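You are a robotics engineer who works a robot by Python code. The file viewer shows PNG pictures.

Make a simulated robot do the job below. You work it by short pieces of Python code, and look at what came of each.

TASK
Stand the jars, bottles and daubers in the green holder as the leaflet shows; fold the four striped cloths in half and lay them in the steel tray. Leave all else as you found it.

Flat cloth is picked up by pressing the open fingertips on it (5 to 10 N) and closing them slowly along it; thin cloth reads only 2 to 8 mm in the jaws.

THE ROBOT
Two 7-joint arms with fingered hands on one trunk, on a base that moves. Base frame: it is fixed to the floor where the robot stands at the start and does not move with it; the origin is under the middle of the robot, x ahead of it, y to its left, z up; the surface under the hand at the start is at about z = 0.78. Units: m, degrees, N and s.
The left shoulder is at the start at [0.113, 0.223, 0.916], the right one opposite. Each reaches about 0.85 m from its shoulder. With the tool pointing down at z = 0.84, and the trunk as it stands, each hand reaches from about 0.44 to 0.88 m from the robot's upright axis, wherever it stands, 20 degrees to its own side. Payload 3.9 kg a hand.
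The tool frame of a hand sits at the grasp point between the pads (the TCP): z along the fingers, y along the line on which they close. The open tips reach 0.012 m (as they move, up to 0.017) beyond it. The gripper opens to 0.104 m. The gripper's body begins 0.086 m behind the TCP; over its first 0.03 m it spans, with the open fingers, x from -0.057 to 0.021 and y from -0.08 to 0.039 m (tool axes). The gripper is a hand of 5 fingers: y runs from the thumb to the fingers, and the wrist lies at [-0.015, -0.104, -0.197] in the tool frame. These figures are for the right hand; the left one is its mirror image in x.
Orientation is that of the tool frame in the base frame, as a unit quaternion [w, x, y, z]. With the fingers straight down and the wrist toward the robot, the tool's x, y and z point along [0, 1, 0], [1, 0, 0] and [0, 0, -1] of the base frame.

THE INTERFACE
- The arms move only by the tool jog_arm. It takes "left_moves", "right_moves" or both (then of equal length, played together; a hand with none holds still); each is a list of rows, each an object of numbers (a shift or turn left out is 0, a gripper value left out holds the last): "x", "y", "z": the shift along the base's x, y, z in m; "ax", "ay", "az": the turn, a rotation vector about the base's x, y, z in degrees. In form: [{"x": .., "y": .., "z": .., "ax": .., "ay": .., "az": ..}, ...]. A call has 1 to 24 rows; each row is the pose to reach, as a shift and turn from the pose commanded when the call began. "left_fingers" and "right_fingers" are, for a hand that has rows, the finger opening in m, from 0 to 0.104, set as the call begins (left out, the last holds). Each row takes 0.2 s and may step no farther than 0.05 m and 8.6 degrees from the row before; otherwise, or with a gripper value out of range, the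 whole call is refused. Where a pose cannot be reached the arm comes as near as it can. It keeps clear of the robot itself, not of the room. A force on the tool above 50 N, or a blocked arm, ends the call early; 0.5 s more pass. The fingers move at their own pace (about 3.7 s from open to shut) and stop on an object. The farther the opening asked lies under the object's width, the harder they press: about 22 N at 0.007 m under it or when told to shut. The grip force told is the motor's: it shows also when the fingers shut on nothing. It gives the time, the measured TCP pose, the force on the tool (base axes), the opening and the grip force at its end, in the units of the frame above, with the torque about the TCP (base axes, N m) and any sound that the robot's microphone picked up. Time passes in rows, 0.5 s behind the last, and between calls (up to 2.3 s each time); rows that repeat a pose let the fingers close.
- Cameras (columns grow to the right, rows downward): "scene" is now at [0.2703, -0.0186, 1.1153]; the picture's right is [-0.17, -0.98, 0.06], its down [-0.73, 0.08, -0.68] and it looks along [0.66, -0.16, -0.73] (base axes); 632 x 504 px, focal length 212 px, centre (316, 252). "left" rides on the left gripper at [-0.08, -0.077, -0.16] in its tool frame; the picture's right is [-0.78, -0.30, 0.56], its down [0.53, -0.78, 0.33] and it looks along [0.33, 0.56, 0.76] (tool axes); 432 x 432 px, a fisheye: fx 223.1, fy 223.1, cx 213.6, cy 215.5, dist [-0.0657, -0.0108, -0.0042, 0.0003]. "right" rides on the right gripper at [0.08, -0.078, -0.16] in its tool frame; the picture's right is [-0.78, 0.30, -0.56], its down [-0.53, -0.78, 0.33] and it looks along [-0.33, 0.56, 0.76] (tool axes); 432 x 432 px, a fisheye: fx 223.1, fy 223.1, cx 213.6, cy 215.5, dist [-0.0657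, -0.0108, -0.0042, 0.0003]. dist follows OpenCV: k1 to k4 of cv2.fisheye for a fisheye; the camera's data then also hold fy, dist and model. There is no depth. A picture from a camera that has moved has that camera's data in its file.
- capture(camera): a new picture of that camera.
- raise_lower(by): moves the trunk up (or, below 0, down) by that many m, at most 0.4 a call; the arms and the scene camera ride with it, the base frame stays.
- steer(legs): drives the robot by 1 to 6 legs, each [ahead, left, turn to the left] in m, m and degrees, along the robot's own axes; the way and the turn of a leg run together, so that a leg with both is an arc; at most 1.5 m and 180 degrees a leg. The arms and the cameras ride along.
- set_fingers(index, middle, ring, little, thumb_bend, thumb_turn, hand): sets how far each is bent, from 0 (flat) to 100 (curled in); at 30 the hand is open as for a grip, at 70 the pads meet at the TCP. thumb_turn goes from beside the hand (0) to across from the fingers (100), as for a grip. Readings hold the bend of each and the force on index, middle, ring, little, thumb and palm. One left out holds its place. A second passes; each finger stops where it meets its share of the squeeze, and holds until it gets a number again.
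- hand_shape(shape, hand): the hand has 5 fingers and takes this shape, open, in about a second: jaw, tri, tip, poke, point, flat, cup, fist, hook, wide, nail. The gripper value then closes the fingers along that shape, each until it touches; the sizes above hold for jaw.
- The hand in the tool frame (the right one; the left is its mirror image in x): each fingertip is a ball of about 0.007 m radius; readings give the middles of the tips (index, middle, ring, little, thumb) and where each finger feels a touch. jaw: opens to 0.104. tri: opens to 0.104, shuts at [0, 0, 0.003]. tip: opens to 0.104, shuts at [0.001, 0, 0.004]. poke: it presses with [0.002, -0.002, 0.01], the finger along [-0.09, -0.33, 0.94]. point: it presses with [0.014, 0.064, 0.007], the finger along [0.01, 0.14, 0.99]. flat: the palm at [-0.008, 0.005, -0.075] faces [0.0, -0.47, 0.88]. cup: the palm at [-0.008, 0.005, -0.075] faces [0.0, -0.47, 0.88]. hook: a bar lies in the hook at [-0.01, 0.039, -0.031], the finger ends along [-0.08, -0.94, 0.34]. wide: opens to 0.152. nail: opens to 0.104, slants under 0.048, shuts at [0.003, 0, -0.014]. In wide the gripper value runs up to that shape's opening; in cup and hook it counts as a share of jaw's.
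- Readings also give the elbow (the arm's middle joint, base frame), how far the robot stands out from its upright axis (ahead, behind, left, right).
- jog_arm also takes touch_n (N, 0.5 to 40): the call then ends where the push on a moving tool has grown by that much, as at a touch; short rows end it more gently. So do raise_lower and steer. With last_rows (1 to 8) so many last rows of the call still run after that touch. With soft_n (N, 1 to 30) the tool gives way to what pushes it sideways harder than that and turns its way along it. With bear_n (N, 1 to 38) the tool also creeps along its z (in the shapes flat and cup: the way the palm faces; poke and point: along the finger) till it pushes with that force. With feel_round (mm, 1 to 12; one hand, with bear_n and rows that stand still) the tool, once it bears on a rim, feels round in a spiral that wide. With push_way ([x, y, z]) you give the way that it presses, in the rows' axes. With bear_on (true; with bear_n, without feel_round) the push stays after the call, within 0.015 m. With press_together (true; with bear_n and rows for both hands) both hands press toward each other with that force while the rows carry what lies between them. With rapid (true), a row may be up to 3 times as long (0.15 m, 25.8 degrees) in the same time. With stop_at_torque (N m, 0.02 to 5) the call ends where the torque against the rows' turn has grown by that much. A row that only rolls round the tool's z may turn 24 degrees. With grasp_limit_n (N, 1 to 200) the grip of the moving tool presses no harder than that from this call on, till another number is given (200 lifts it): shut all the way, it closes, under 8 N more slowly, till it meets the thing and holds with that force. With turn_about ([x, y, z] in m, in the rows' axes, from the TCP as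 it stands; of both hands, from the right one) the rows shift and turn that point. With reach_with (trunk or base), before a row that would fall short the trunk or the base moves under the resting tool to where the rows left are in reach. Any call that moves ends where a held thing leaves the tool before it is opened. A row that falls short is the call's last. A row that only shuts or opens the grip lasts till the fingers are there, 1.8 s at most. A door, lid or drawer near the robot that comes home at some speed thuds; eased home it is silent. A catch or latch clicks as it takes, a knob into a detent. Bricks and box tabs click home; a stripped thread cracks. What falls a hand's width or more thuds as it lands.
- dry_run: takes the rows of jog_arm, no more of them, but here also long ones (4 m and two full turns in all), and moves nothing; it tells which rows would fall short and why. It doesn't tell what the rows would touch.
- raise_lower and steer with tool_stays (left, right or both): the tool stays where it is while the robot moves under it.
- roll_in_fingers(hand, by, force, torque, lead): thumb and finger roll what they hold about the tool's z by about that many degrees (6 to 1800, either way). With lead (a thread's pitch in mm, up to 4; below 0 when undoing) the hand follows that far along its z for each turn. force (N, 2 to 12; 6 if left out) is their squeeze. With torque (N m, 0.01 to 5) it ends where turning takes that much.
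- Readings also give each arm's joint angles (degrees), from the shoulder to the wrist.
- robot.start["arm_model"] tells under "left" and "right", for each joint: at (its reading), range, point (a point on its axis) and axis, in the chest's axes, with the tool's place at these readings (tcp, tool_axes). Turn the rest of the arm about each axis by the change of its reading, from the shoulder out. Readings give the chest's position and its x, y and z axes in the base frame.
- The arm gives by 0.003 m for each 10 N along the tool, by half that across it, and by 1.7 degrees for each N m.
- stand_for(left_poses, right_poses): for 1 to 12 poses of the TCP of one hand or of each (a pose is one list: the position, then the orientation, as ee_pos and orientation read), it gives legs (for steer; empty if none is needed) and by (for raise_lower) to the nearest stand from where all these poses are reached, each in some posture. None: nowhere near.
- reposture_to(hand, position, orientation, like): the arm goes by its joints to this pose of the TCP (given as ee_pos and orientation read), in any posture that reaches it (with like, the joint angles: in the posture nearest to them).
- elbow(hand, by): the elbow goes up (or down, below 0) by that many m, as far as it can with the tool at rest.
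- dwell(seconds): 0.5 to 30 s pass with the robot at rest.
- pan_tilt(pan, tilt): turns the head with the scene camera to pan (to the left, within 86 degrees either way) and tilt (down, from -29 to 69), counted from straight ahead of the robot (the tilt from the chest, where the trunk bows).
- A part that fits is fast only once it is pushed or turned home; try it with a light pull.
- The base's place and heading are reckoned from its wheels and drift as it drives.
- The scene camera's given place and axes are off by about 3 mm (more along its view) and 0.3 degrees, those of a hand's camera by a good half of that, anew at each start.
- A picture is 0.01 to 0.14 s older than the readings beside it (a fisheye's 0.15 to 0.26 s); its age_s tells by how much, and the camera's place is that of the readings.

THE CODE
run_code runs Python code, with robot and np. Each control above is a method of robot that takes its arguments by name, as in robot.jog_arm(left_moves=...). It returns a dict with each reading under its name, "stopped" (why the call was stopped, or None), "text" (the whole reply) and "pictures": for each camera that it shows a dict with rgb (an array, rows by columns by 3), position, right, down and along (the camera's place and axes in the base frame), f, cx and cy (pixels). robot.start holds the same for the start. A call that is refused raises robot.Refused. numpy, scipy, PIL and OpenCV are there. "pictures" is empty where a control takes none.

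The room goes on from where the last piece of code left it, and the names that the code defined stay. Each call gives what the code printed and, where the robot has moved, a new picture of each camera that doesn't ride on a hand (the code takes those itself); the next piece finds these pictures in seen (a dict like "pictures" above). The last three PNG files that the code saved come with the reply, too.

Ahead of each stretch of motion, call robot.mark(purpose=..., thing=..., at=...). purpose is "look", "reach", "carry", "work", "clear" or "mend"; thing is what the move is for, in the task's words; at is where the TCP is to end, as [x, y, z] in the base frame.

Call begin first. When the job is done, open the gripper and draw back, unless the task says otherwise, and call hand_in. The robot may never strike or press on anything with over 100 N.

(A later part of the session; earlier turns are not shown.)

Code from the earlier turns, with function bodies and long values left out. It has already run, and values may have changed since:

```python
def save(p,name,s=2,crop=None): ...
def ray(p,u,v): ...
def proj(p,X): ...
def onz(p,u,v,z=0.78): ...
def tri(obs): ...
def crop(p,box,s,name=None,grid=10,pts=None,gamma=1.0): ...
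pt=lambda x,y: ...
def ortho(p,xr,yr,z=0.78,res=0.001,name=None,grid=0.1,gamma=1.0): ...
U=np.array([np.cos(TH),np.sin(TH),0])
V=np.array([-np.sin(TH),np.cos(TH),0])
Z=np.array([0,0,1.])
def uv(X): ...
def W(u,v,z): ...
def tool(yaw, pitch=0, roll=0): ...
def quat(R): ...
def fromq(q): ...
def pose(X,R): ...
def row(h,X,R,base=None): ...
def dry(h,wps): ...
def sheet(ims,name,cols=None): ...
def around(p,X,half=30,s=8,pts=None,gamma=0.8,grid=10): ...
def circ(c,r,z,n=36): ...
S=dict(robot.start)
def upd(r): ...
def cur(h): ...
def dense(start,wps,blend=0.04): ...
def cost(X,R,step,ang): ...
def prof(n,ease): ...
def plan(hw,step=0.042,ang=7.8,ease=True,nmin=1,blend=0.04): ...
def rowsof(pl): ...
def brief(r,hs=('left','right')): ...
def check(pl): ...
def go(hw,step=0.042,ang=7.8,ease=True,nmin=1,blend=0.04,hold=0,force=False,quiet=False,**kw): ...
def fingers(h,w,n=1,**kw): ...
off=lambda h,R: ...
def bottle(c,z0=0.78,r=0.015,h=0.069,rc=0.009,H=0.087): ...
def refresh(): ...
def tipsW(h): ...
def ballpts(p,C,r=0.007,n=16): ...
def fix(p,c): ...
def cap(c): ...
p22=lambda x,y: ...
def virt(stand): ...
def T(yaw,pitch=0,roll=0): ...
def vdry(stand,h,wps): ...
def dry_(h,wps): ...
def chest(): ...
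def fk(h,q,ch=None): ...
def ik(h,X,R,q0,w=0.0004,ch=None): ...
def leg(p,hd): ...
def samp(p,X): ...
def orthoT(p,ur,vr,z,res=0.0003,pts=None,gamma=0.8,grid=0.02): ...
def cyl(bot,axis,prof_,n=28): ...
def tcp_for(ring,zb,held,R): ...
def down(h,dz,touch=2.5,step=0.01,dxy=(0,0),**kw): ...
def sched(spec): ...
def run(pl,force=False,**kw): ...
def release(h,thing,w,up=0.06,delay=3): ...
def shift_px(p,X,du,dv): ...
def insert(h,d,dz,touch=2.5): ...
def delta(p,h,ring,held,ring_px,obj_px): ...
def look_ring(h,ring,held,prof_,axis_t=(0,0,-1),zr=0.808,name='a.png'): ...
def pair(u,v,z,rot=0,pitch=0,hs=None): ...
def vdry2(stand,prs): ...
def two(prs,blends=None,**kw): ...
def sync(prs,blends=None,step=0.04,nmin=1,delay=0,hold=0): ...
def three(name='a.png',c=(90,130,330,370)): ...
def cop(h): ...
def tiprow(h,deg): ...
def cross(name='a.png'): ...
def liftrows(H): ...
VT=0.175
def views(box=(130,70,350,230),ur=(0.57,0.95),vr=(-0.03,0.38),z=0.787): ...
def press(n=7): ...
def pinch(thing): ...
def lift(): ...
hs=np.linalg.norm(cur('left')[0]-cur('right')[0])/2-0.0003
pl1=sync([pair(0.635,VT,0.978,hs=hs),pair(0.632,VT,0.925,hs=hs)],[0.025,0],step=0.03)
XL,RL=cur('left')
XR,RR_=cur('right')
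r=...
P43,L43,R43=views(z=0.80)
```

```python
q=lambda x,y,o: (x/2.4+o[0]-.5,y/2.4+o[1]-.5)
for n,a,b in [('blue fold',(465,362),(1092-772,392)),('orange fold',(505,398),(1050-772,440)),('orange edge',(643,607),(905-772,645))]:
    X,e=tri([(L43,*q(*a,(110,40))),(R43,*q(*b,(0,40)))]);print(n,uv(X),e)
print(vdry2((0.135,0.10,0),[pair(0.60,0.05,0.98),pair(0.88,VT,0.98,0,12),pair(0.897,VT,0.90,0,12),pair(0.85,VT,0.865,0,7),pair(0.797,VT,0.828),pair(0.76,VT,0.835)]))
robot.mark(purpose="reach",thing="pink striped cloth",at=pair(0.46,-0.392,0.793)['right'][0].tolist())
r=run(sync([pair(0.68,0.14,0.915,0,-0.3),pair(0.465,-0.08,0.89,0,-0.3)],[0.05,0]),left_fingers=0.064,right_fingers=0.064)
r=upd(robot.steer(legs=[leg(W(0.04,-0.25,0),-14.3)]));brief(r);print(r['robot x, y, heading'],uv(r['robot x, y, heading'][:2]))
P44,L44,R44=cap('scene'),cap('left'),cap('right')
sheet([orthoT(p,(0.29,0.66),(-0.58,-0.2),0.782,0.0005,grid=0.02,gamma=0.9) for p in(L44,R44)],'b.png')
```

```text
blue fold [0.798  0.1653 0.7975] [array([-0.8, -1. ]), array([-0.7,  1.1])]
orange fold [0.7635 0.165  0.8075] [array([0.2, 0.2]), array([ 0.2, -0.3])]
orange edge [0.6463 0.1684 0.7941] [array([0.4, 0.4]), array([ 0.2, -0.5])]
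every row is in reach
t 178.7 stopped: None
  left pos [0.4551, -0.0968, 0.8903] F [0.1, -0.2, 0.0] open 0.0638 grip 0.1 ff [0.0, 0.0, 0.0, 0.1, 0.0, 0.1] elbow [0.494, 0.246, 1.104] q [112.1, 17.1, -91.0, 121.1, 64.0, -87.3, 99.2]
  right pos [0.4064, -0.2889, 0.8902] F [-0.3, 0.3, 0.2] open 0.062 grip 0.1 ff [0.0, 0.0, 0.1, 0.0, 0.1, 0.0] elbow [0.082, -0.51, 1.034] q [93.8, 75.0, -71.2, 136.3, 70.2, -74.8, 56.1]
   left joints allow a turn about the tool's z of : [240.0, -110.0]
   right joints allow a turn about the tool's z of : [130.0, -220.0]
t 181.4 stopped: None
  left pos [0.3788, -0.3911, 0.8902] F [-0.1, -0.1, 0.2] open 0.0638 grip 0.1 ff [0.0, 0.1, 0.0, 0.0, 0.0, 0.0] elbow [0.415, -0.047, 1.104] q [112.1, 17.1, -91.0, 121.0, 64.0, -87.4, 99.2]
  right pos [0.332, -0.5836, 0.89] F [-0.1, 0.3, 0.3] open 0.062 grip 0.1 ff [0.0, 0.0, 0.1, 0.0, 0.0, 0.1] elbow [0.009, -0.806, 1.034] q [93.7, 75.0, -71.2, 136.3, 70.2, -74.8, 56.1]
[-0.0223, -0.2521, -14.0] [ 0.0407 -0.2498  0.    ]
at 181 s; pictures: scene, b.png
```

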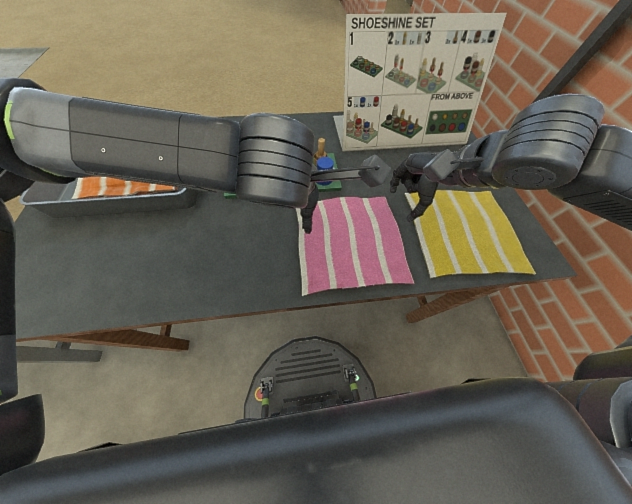

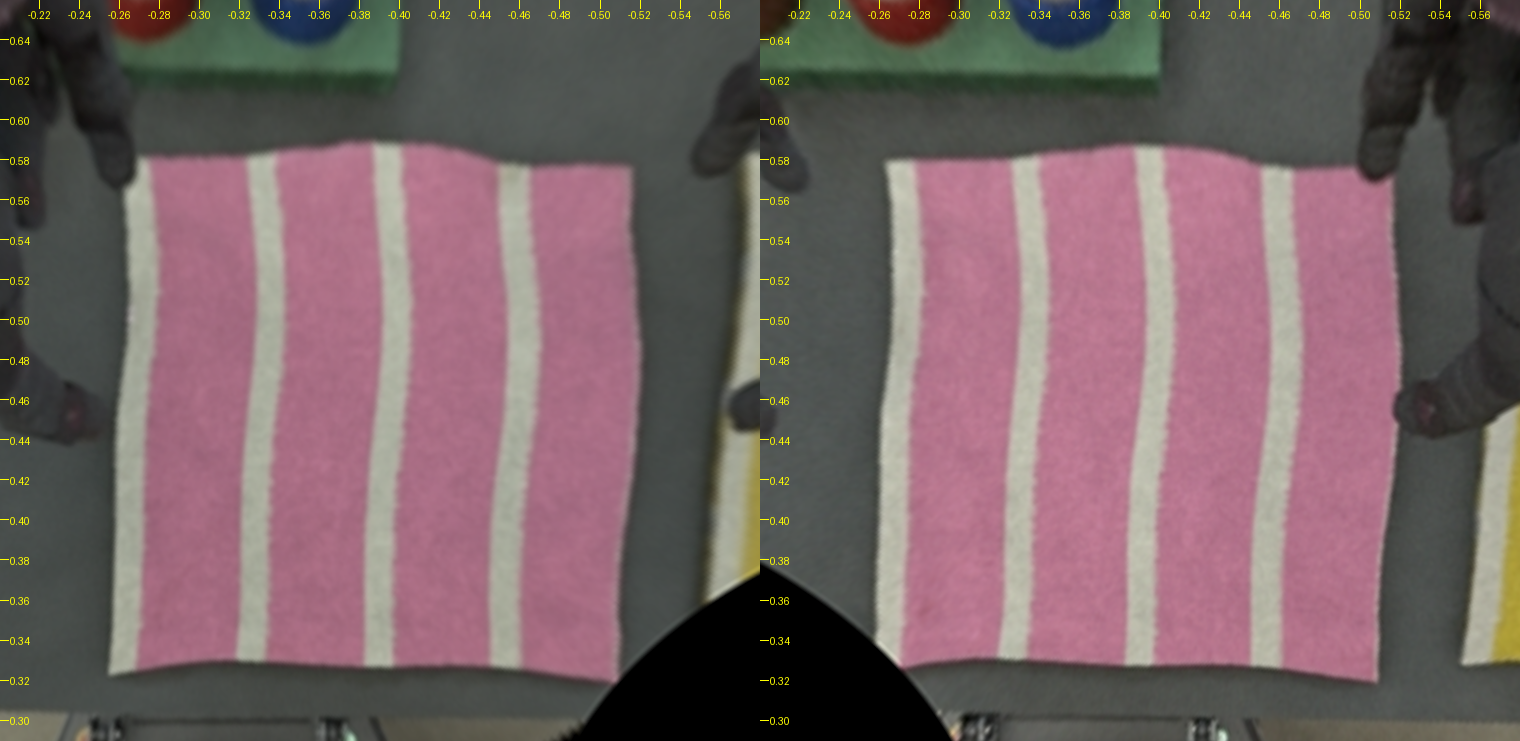

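```python
g=pair(0.461,-0.390,0.798,-1.5,-0.3)
robot.mark(purpose="reach",thing="pink striped cloth",at=(g['right'][0]-[0,0,0.005]).tolist())
r=run(sync([g],step=0.028))
press()
bad=[h for h in('left','right') if abs(cop(h)[1][1])>0.028]
if bad:
    a={h:float(np.clip(cop(h)[1][1]/0.03,-1.2,1.2)) for h in('left','right')}
    r=upd(robot.jog_arm(left_moves=[tiprow('left',a['left'])]*2,right_moves=[tiprow('right',a['right'])]*2,bear_n=7))
    for h in('left','right'): print(h,cop(h))
pinch("pink striped cloth")
P45,L45,R45=cross()
sheet([orthoT(p,(0.29,0.66),(-0.58,-0.2),0.782,0.0006,grid=0.05,gamma=0.9) for p in(L45,R45)],'b.png',2)
```

```text
t 182.7 stopped: None
  left pos [0.3773, -0.396, 0.7979] F [0.1, 0.0, 0.1] open 0.0638 grip 0.0 ff [0.1, 0.0, 0.1, 0.0, 0.0, 0.1] elbow [0.421, -0.056, 1.048] q [102.6, 15.8, -100.8, 120.9, 49.1, -82.0, 102.8]
  right pos [0.3234, -0.5859, 0.7982] F [0.0, 0.3, 0.4] open 0.062 grip 0.0 ff [0.1, 0.0, 0.1, 0.1, 0.0, 0.0] elbow [-0.006, -0.806, 1.011] q [80.2, 77.1, -78.6, 137.9, 51.1, -64.6, 62.9]
   left joints allow a turn about the tool's z of : [60.0, -90.0]
   right joints allow a turn about the tool's z of : [100.0, -230.0]
t 184.0 stopped: None
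  left pos [0.377, -0.3962, 0.7933] F [0.5, 0.8, 7.7] open 0.0643 grip 0.0 ff [0.1, 0.1, 0.0, 0.1, 0.0, 0.0] elbow [0.421, -0.056, 1.044] q [101.9, 15.7, -101.2, 120.6, 48.1, -81.8, 103.0]
  right pos [0.3235, -0.5857, 0.7927] F [-0.5, -0.9, 6.8] open 0.0615 grip 0.1 ff [0.0, 0.1, 0.1, 0.0, 0.0, 0.1] elbow [-0.005, -0.806, 1.009] q [79.2, 76.8, -78.9, 137.5, 49.7, -64.0, 63.3]
   left_mean force : [0.32, 0.43, 4.3]
   right_mean force : [-0.25, -0.57, 4.16]
   left joints allow a turn about the tool's z of : [60.0, -90.0]
   right joints allow a turn about the tool's z of : [100.0, -230.0]
left (array([ 0.4,  0.1, -7.7]), array([0.003, 0.001])) 0.0643
right (array([-0.4, -0.4, -6.9]), array([-0.003, -0.003])) 0.0615
t 187.2 stopped: None
  left pos [0.3753, -0.3989, 0.792] F [-2.5, -5.0, 8.5] open 0.01 grip 20.6 ff [0.0, 0.0, 0.0, 0.0, 0.1, 0.0] elbow [0.421, -0.058, 1.042] q [101.6, 15.4, -101.2, 120.4, 47.8, -81.6, 103.2]
  right pos [0.3235, -0.5843, 0.7933] F [-0.5, 2.2, 8.5] open 0.0095 grip 20.0 ff [0.1, 0.0, 0.0, 0.0, 0.0, 0.0] elbow [-0.004, -0.806, 1.008] q [79.0, 76.5, -78.7, 137.8, 49.2, -64.3, 63.8]
   left_mean force : [-0.9, -1.97, 6.48]
   right_mean force : [-0.99, 0.68, 7.02]
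   left joints allow a turn about the tool's z of : [60.0, -90.0]
   right joints allow a turn about the tool's z of : [100.0, -230.0]
left (array([-6.2, -0.3, -8. ]), array([ 0.002, -0.009])) [-0.0024, 0.0066, 0.0024] [0.0021, -0.0087, 0.0014]
right (array([ 2.7, -0.8, -8.3]), array([0.004, 0.001])) [0.0027, 0.0041, 0.0012] [0.0, -0.0133, 0.0017]
at 187 s; pictures: scene, a.png, b.png
```

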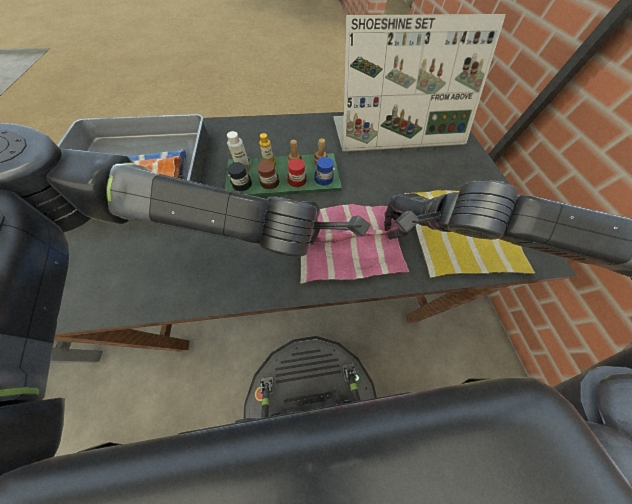

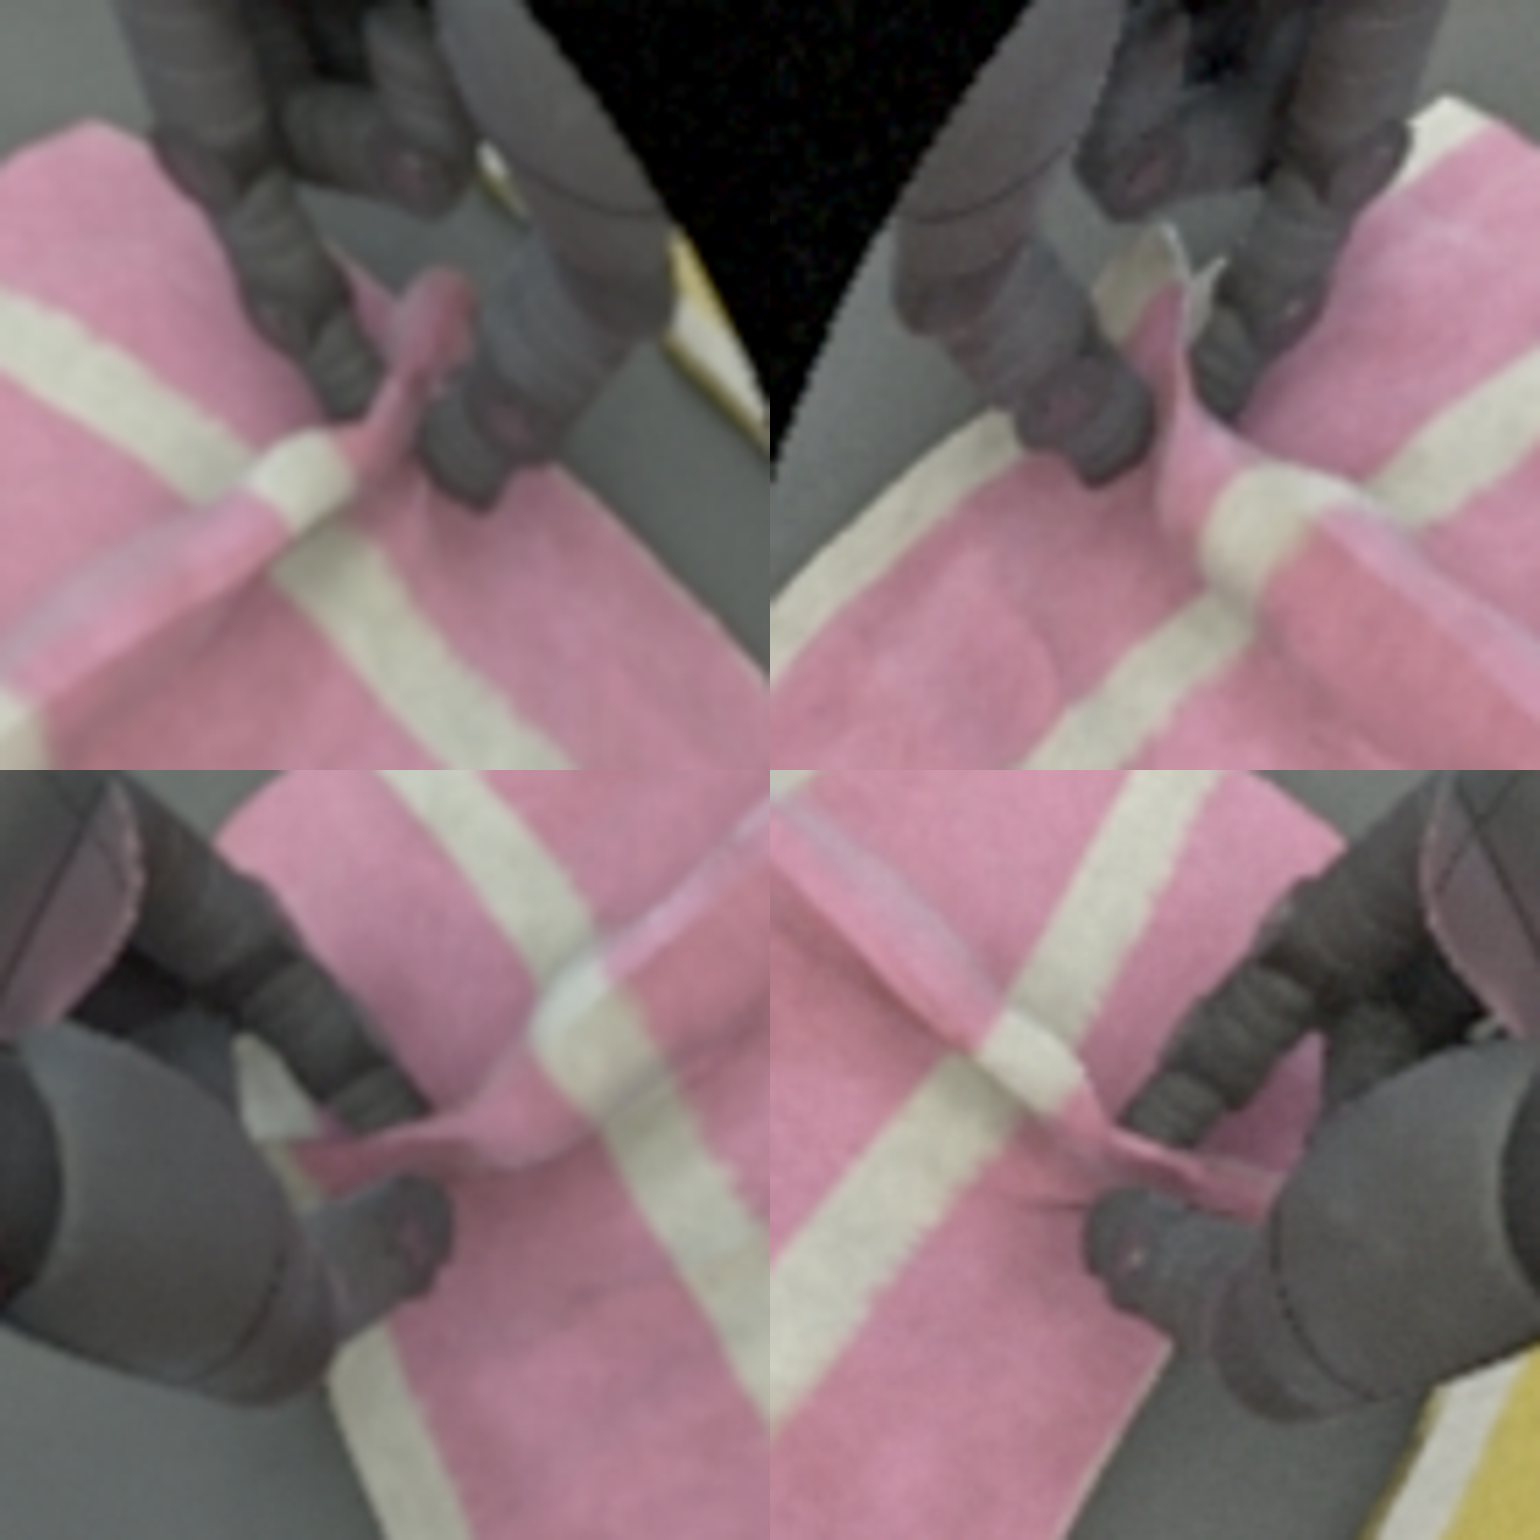

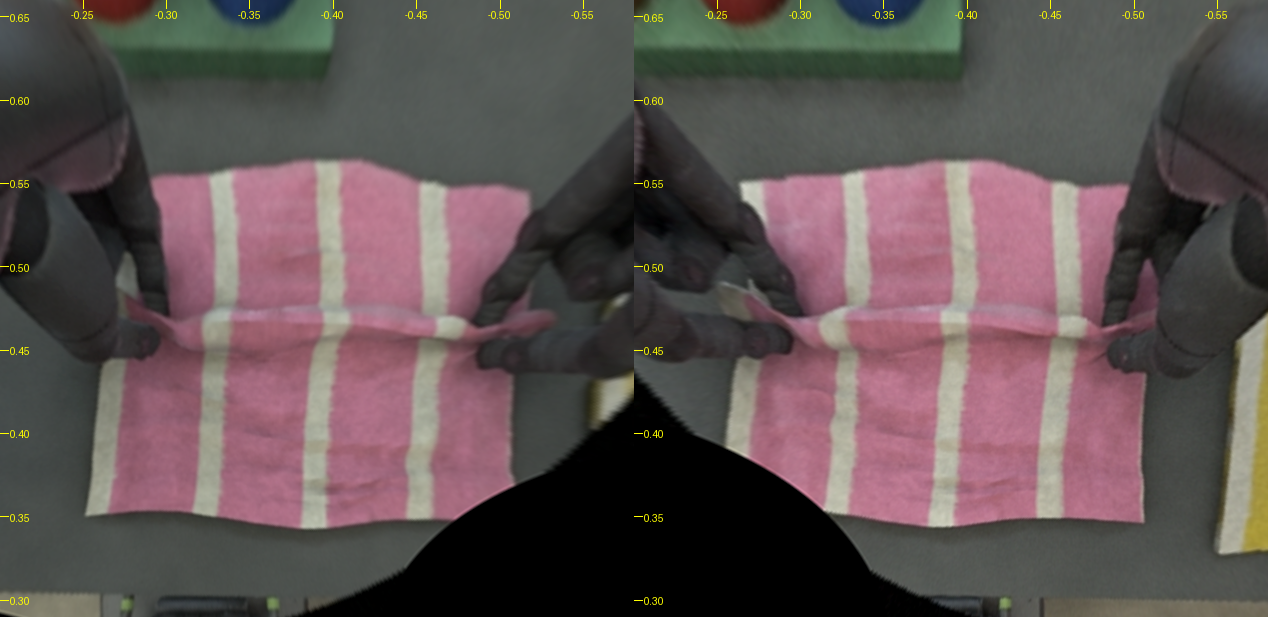

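```python
def lift2(ease=0.0018,dv=0.09):
    seq=((0.003,0),(0.009,0),(0.02,0),(0.036,0),(0.058,0),(0.084,0),(0.11,0.02),(0.135,0.12),(0.158,0.32),(0.176,0.6),(0.186,0.85),(0.19,1.0))
    mk=lambda s:[dict(z=float(z),x=float((U*0.035*t+V*(dv*t+s*ease))[0]),y=float((U*0.035*t+V*(dv*t+s*ease))[1])) for z,t in seq]
    r=upd(robot.jog_arm(left_moves=mk(-1),right_moves=mk(1)));brief(r);return r
robot.mark(purpose="work",thing="pink striped cloth",at=(np.array(S['right_ee_pos'])+[0,0,0.19]+0.09*V+0.035*U).tolist())
r=lift2()
P46,L46,R46=cap('scene'),cap('left'),cap('right')
sheet([crop(L46,(110,40,432,380),2.4,grid=0,gamma=0.8),crop(R46,(0,40,322,380),2.4,grid=0,gamma=0.8)],'a.png')
assert not r['stopped'] and r['left_grasp_force']>10 and r['right_grasp_force']>10
robot.mark(purpose="carry",thing="pink striped cloth",at=pair(0.797,VT,0.825)['right'][0].tolist())
r=upd(robot.steer(legs=[leg(W(0.135,0.10,0),-14.3)]));brief(r);print(r['robot x, y, heading'],uv(r['robot x, y, heading'][:2]))
P47,L47,R47=cap('scene'),cap('left'),cap('right')
sheet([orthoT(p,(0.57,0.97),(-0.05,0.40),0.787,0.0006,grid=0.05,gamma=0.85) for p in(L47,P47)],'b.png')
```

```text
t 190.2 stopped: None
  left pos [0.4327, -0.3193, 0.9781] F [0.1, -0.3, -0.3] open 0.0095 grip 20.1 ff [0.0, 0.0, 0.1, 0.0, 0.0, 0.0] elbow [0.397, 0.046, 1.126] q [117.4, 33.2, -81.5, 119.4, 76.0, -86.7, 78.9]
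  right pos [0.38, -0.5054, 0.9801] F [-0.5, 0.6, 0.1] open 0.0037 grip 19.5 ff [0.0, 0.0, 0.0, 0.0, 0.1, 0.0] elbow [0.14, -0.767, 1.066] q [105.3, 50.7, -65.6, 126.4, 75.9, -94.1, 67.6]
   left joints allow a turn about the tool's z of : [220.0, -140.0]
   right joints allow a turn about the tool's z of : [140.0, -220.0]
t 193.4 stopped: None
  left pos [0.6107, -0.007, 0.9775] F [0.1, -0.3, -0.1] open 0.0095 grip 19.5 ff [0.0, 0.1, 0.0, 0.1, 0.0, 0.0] elbow [0.578, 0.358, 1.1249] q [117.4, 33.1, -81.5, 119.4, 76.0, -86.7, 79.0]
  right pos [0.556, -0.1922, 0.9794] F [-0.1, 0.4, -0.2] open 0.0037 grip 20.1 ff [0.0, 0.0, 0.0, 0.1, 0.0, 0.0] elbow [0.312, -0.452, 1.066] q [105.2, 50.8, -65.7, 126.4, 75.9, -94.0, 67.6]
[0.1564, 0.0695, -14.7] [0.1344 0.106  0.    ]
at 194 s; pictures: scene, a.png, b.png
```

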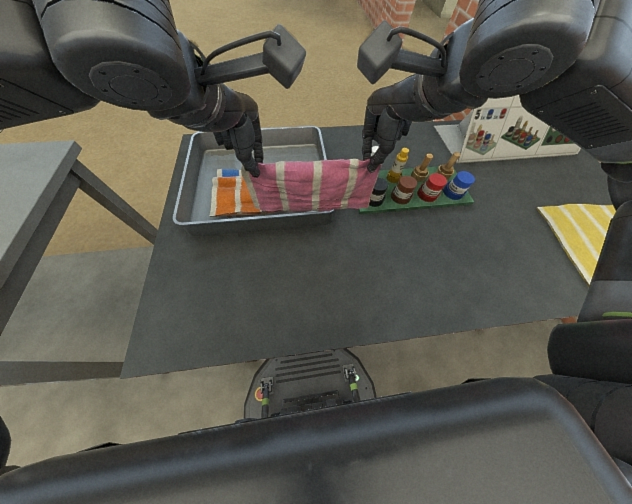

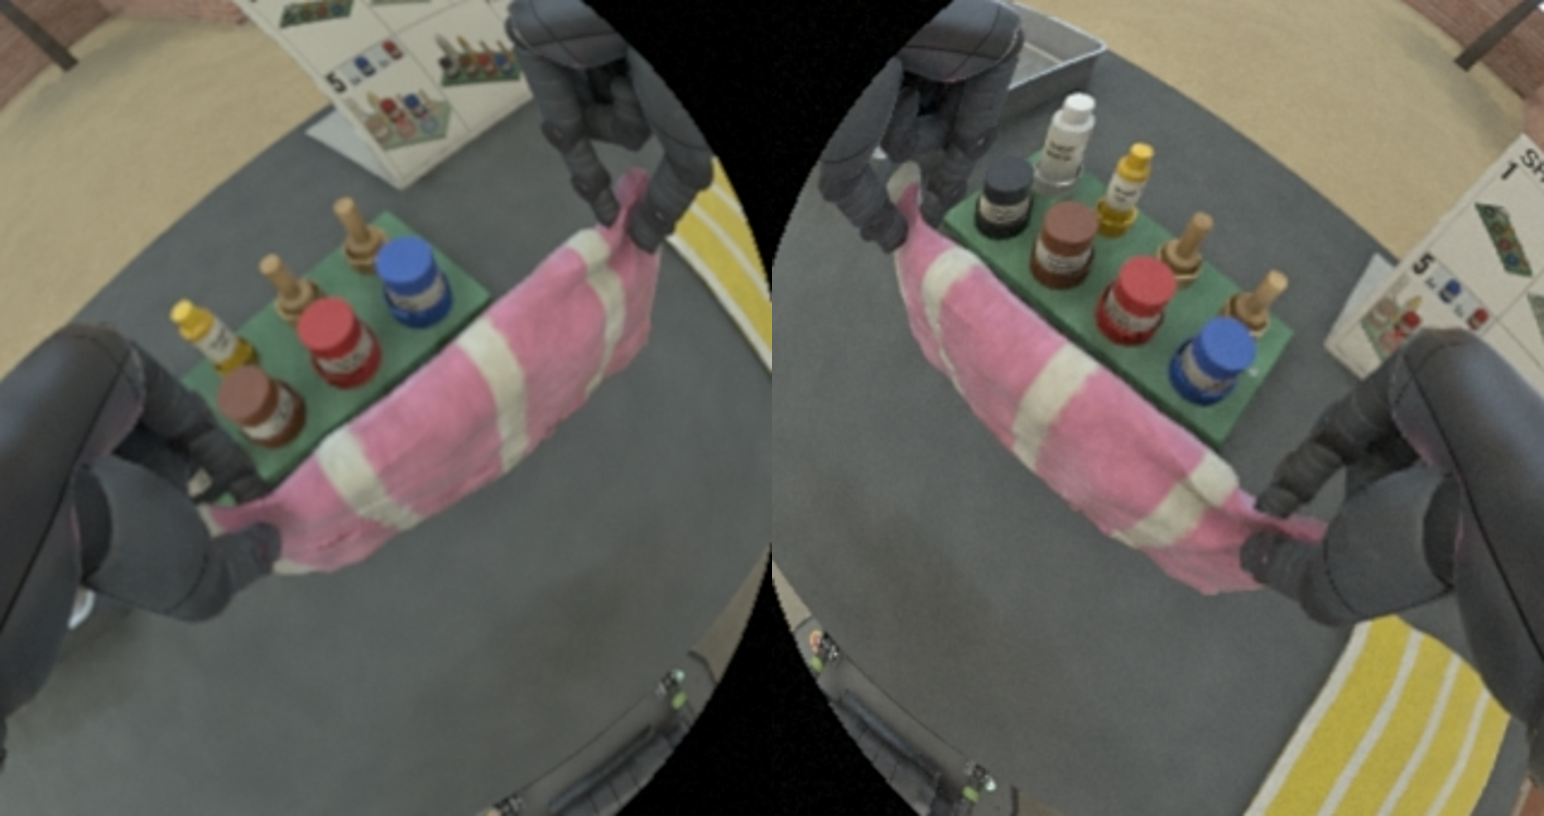

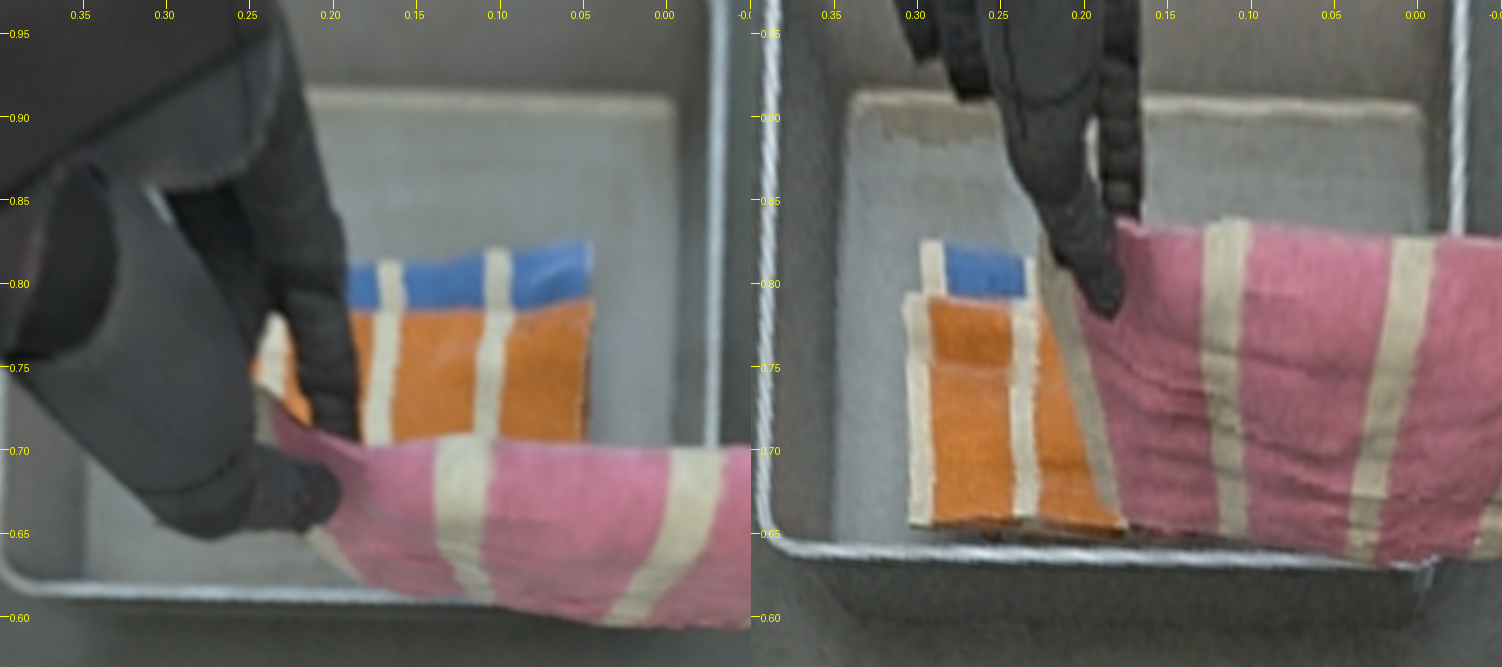

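```python
X,e=tri([(L46,*q(513,470,(110,40))),(R46,*q(1030-772,470,(0,40)))]);print(uv(X),e)
VT=0.171
hs=np.linalg.norm(cur('left')[0]-cur('right')[0])/2;print(hs)
PP=lambda u,z,p=0: pair(u,VT,z,0,p,hs)
print(vdry2(None,[PP(0.885,0.985,12),PP(0.89,0.93,12),PP(0.903,0.905,12),PP(0.797,0.825)]))
r=run(sync([pair(0.72,VT-0.02,0.985,0,5,hs),PP(0.887,0.985,12),PP(0.89,0.93,12)],[0.06,0.025,0],step=0.03))
assert not r['stopped']
P48,L48,R48=views(z=0.787)
```

```text
[ 0.4847 -0.3011  0.8633] [array([-1. , -1.6]), array([-1.1,  1.4])]
0.09655923052717436
every row is in reach
t 199.4 stopped: None
  left pos [0.9286, 0.0389, 0.93] F [0.3, -0.1, 0.0] open 0.0043 grip 20.0 ff [0.0, 0.0, 0.0, 0.0, 0.0, 0.1] elbow [0.595, 0.333, 1.062] q [104.1, 29.3, -84.5, 65.0, 66.0, -54.2, 34.7]
  right pos [0.8801, -0.1474, 0.9303] F [-0.1, 0.0, -0.5] open 0.0032 grip 20.3 ff [0.0, 0.0, 0.1, 0.0, 0.1, 0.0] elbow [0.4639, -0.286, 1.046] q [100.6, 11.0, -76.5, 56.5, 53.8, -60.6, 41.4]
   left joints allow a turn about the tool's z of : [50.0, -80.0]
   right joints allow a turn about the tool's z of : [50.0, -50.0]
at 200 s; pictures: scene, a.png, b.png
```

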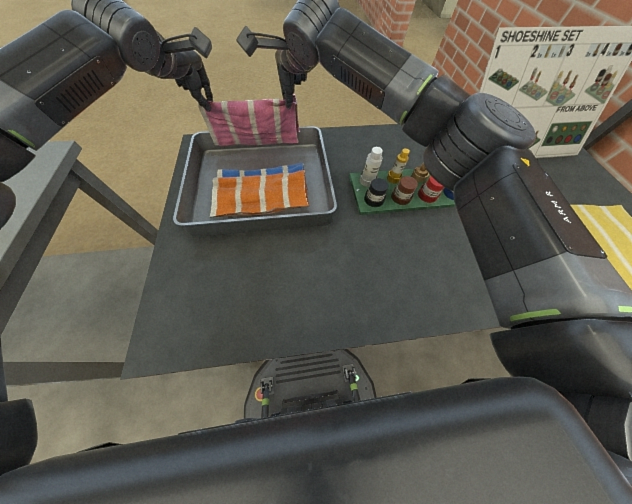

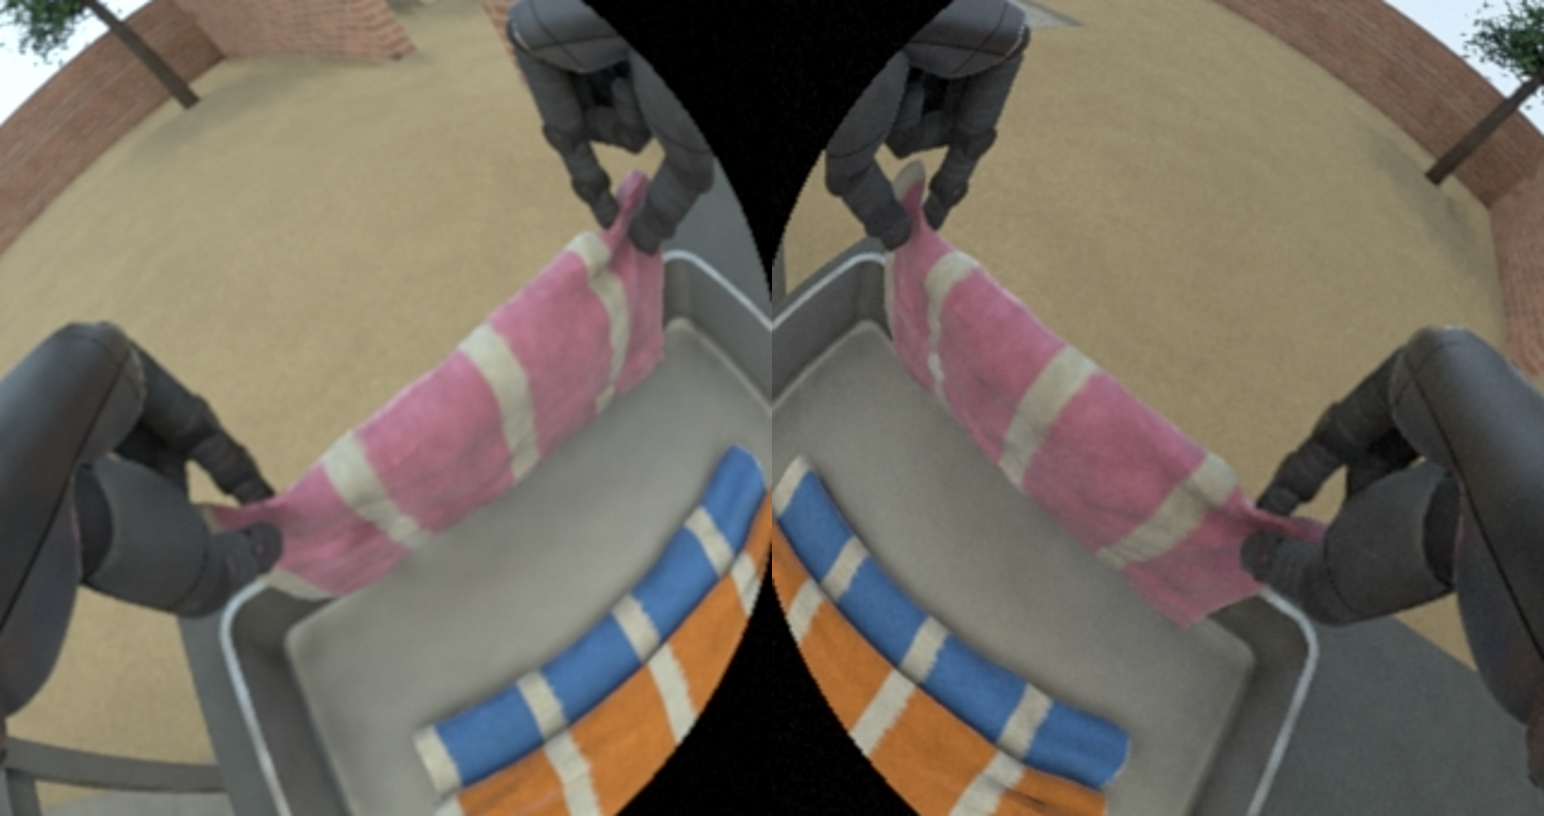

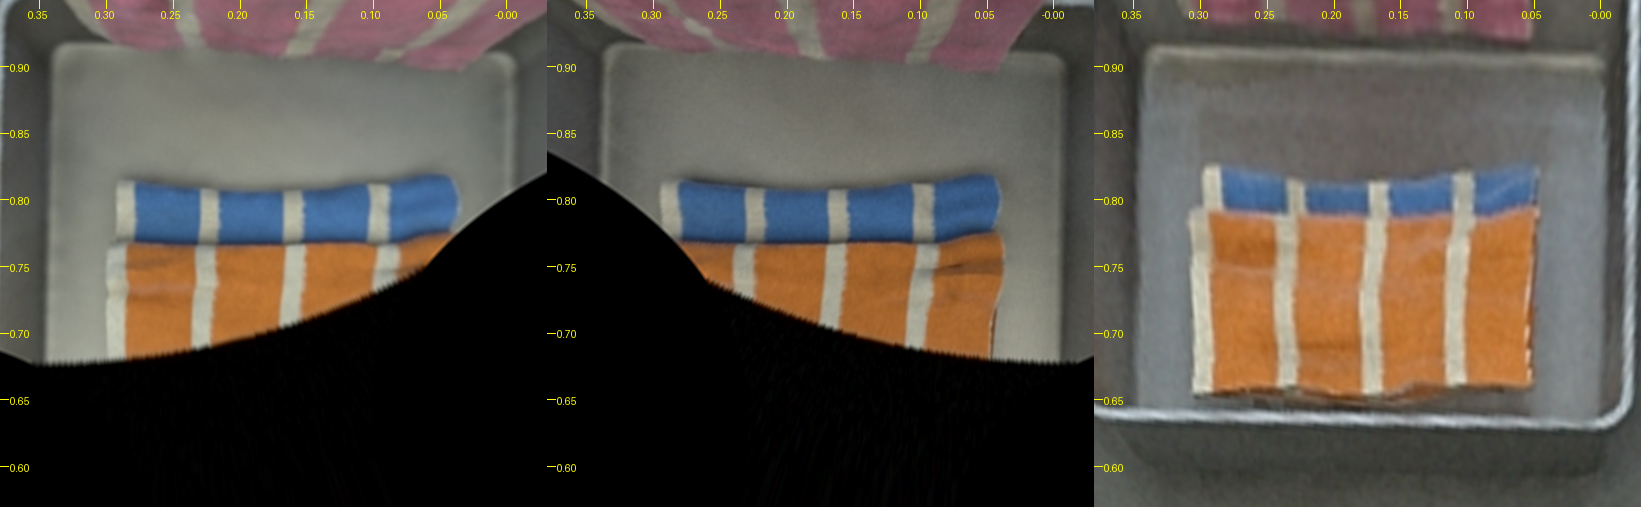

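```python
r=run(sync([PP(0.902,0.902,12),PP(0.862,0.876,9),PP(0.822,0.843,3),PP(0.794,0.824,-2)],[0.008,0.02,0.02,0],step=0.017))
P49,L49,R49=views(z=0.795)
```

```text
t 202.7 stopped: None
  left pos [0.8341, 0.0633, 0.8241] F [0.1, 0.0, 0.1] open 0.0043 grip 19.9 ff [0.1, 0.0, 0.1, 0.0, 0.1, 0.0] elbow [0.583, 0.379, 1.025] q [97.4, 37.7, -87.4, 82.7, 67.7, -60.9, 44.2]
  right pos [0.7873, -0.1248, 0.8239] F [0.0, 0.3, 0.1] open 0.003 grip 19.3 ff [0.0, 0.0, 0.1, 0.1, 0.1, 0.0] elbow [0.443, -0.324, 0.996] q [91.9, 18.5, -78.6, 75.4, 55.7, -70.2, 51.9]
   left joints allow a turn about the tool's z of : [80.0, -110.0]
   right joints allow a turn about the tool's z of : [80.0, -80.0]
at 203 s; pictures: scene, a.png, b.png
```

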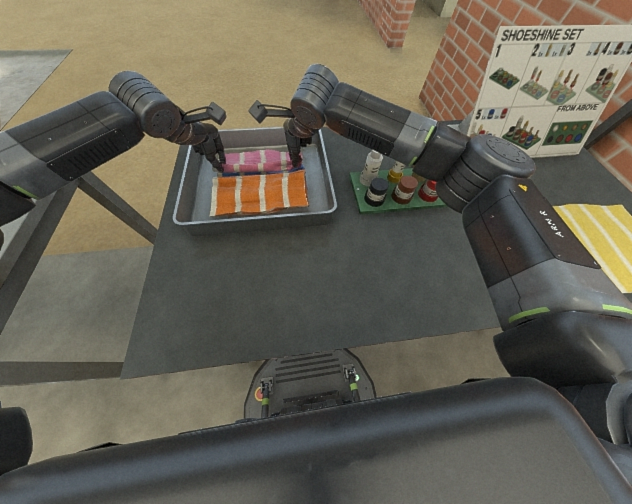

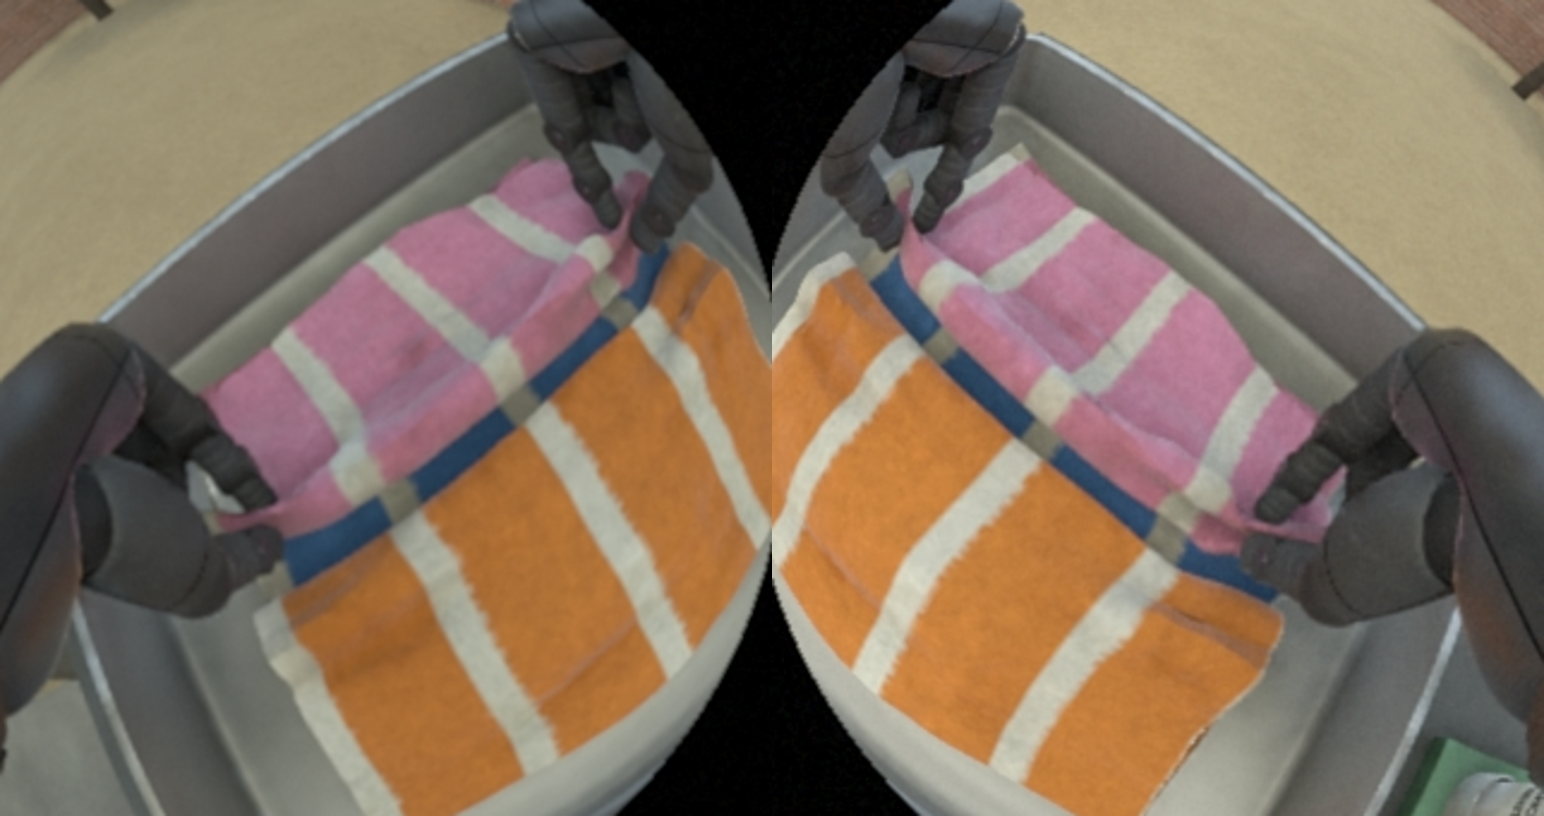

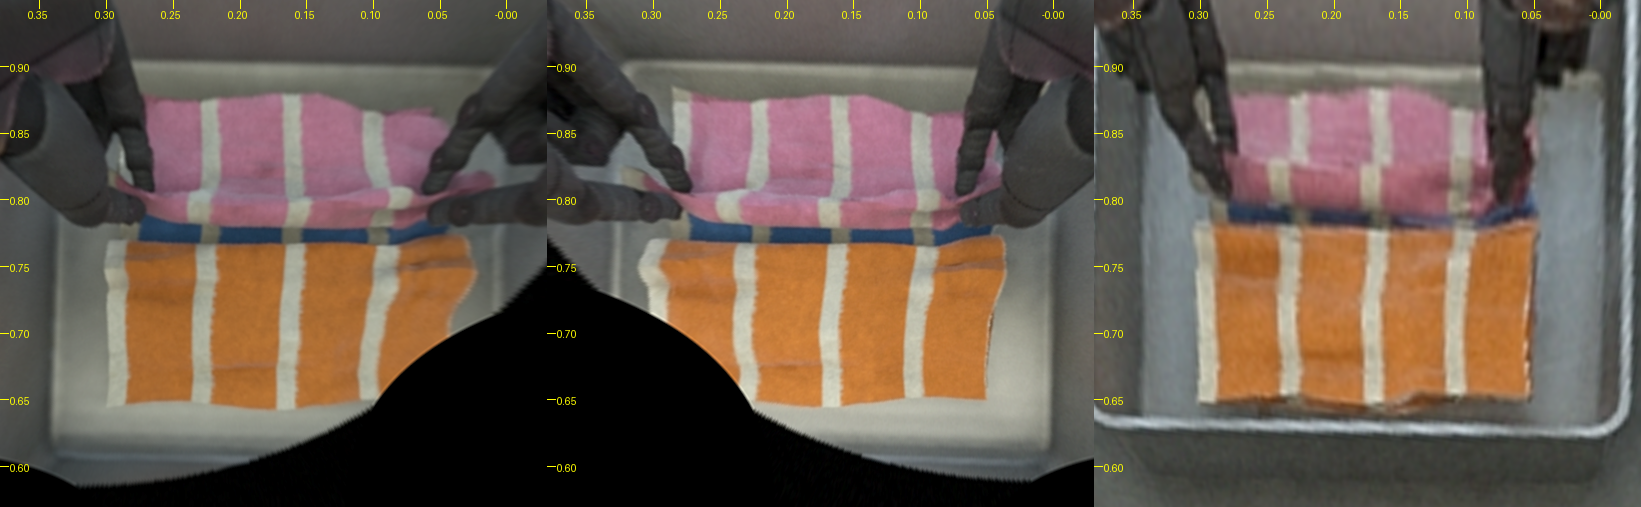

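```python
robot.mark(purpose="clear",thing="pink striped cloth",at=(np.array(S['right_ee_pos'])+[0,0,0.05]).tolist())
r=upd(robot.jog_arm(left_moves=[{}],right_moves=[{}],left_fingers=0.04,right_fingers=0.04));brief(r)
P50,L50,R50=views(z=0.80)
```

```text
t 204.1 stopped: None
  left pos [0.8343, 0.0628, 0.8244] F [0.0, 0.1, 0.3] open 0.041 grip 0.0 ff [0.1, 0.0, 0.0, 0.0, 0.0, 0.0] elbow [0.583, 0.379, 1.026] q [97.4, 37.6, -87.4, 82.6, 67.8, -60.9, 44.1]
  right pos [0.7874, -0.1249, 0.8239] F [-0.3, 0.2, 0.1] open 0.041 grip 0.2 ff [0.0, 0.0, 0.0, 0.0, 0.0, 0.1] elbow [0.443, -0.324, 0.996] q [91.9, 18.5, -78.6, 75.3, 55.8, -70.2, 51.8]
   left_mean force : [0.12, -0.04, 0.24]
   right_mean force : [-0.1, 0.27, 0.14]
   left joints allow a turn about the tool's z of : [80.0, -110.0]
   right joints allow a turn about the tool's z of : [80.0, -80.0]
at 204 s; pictures: scene, a.png, b.png
```

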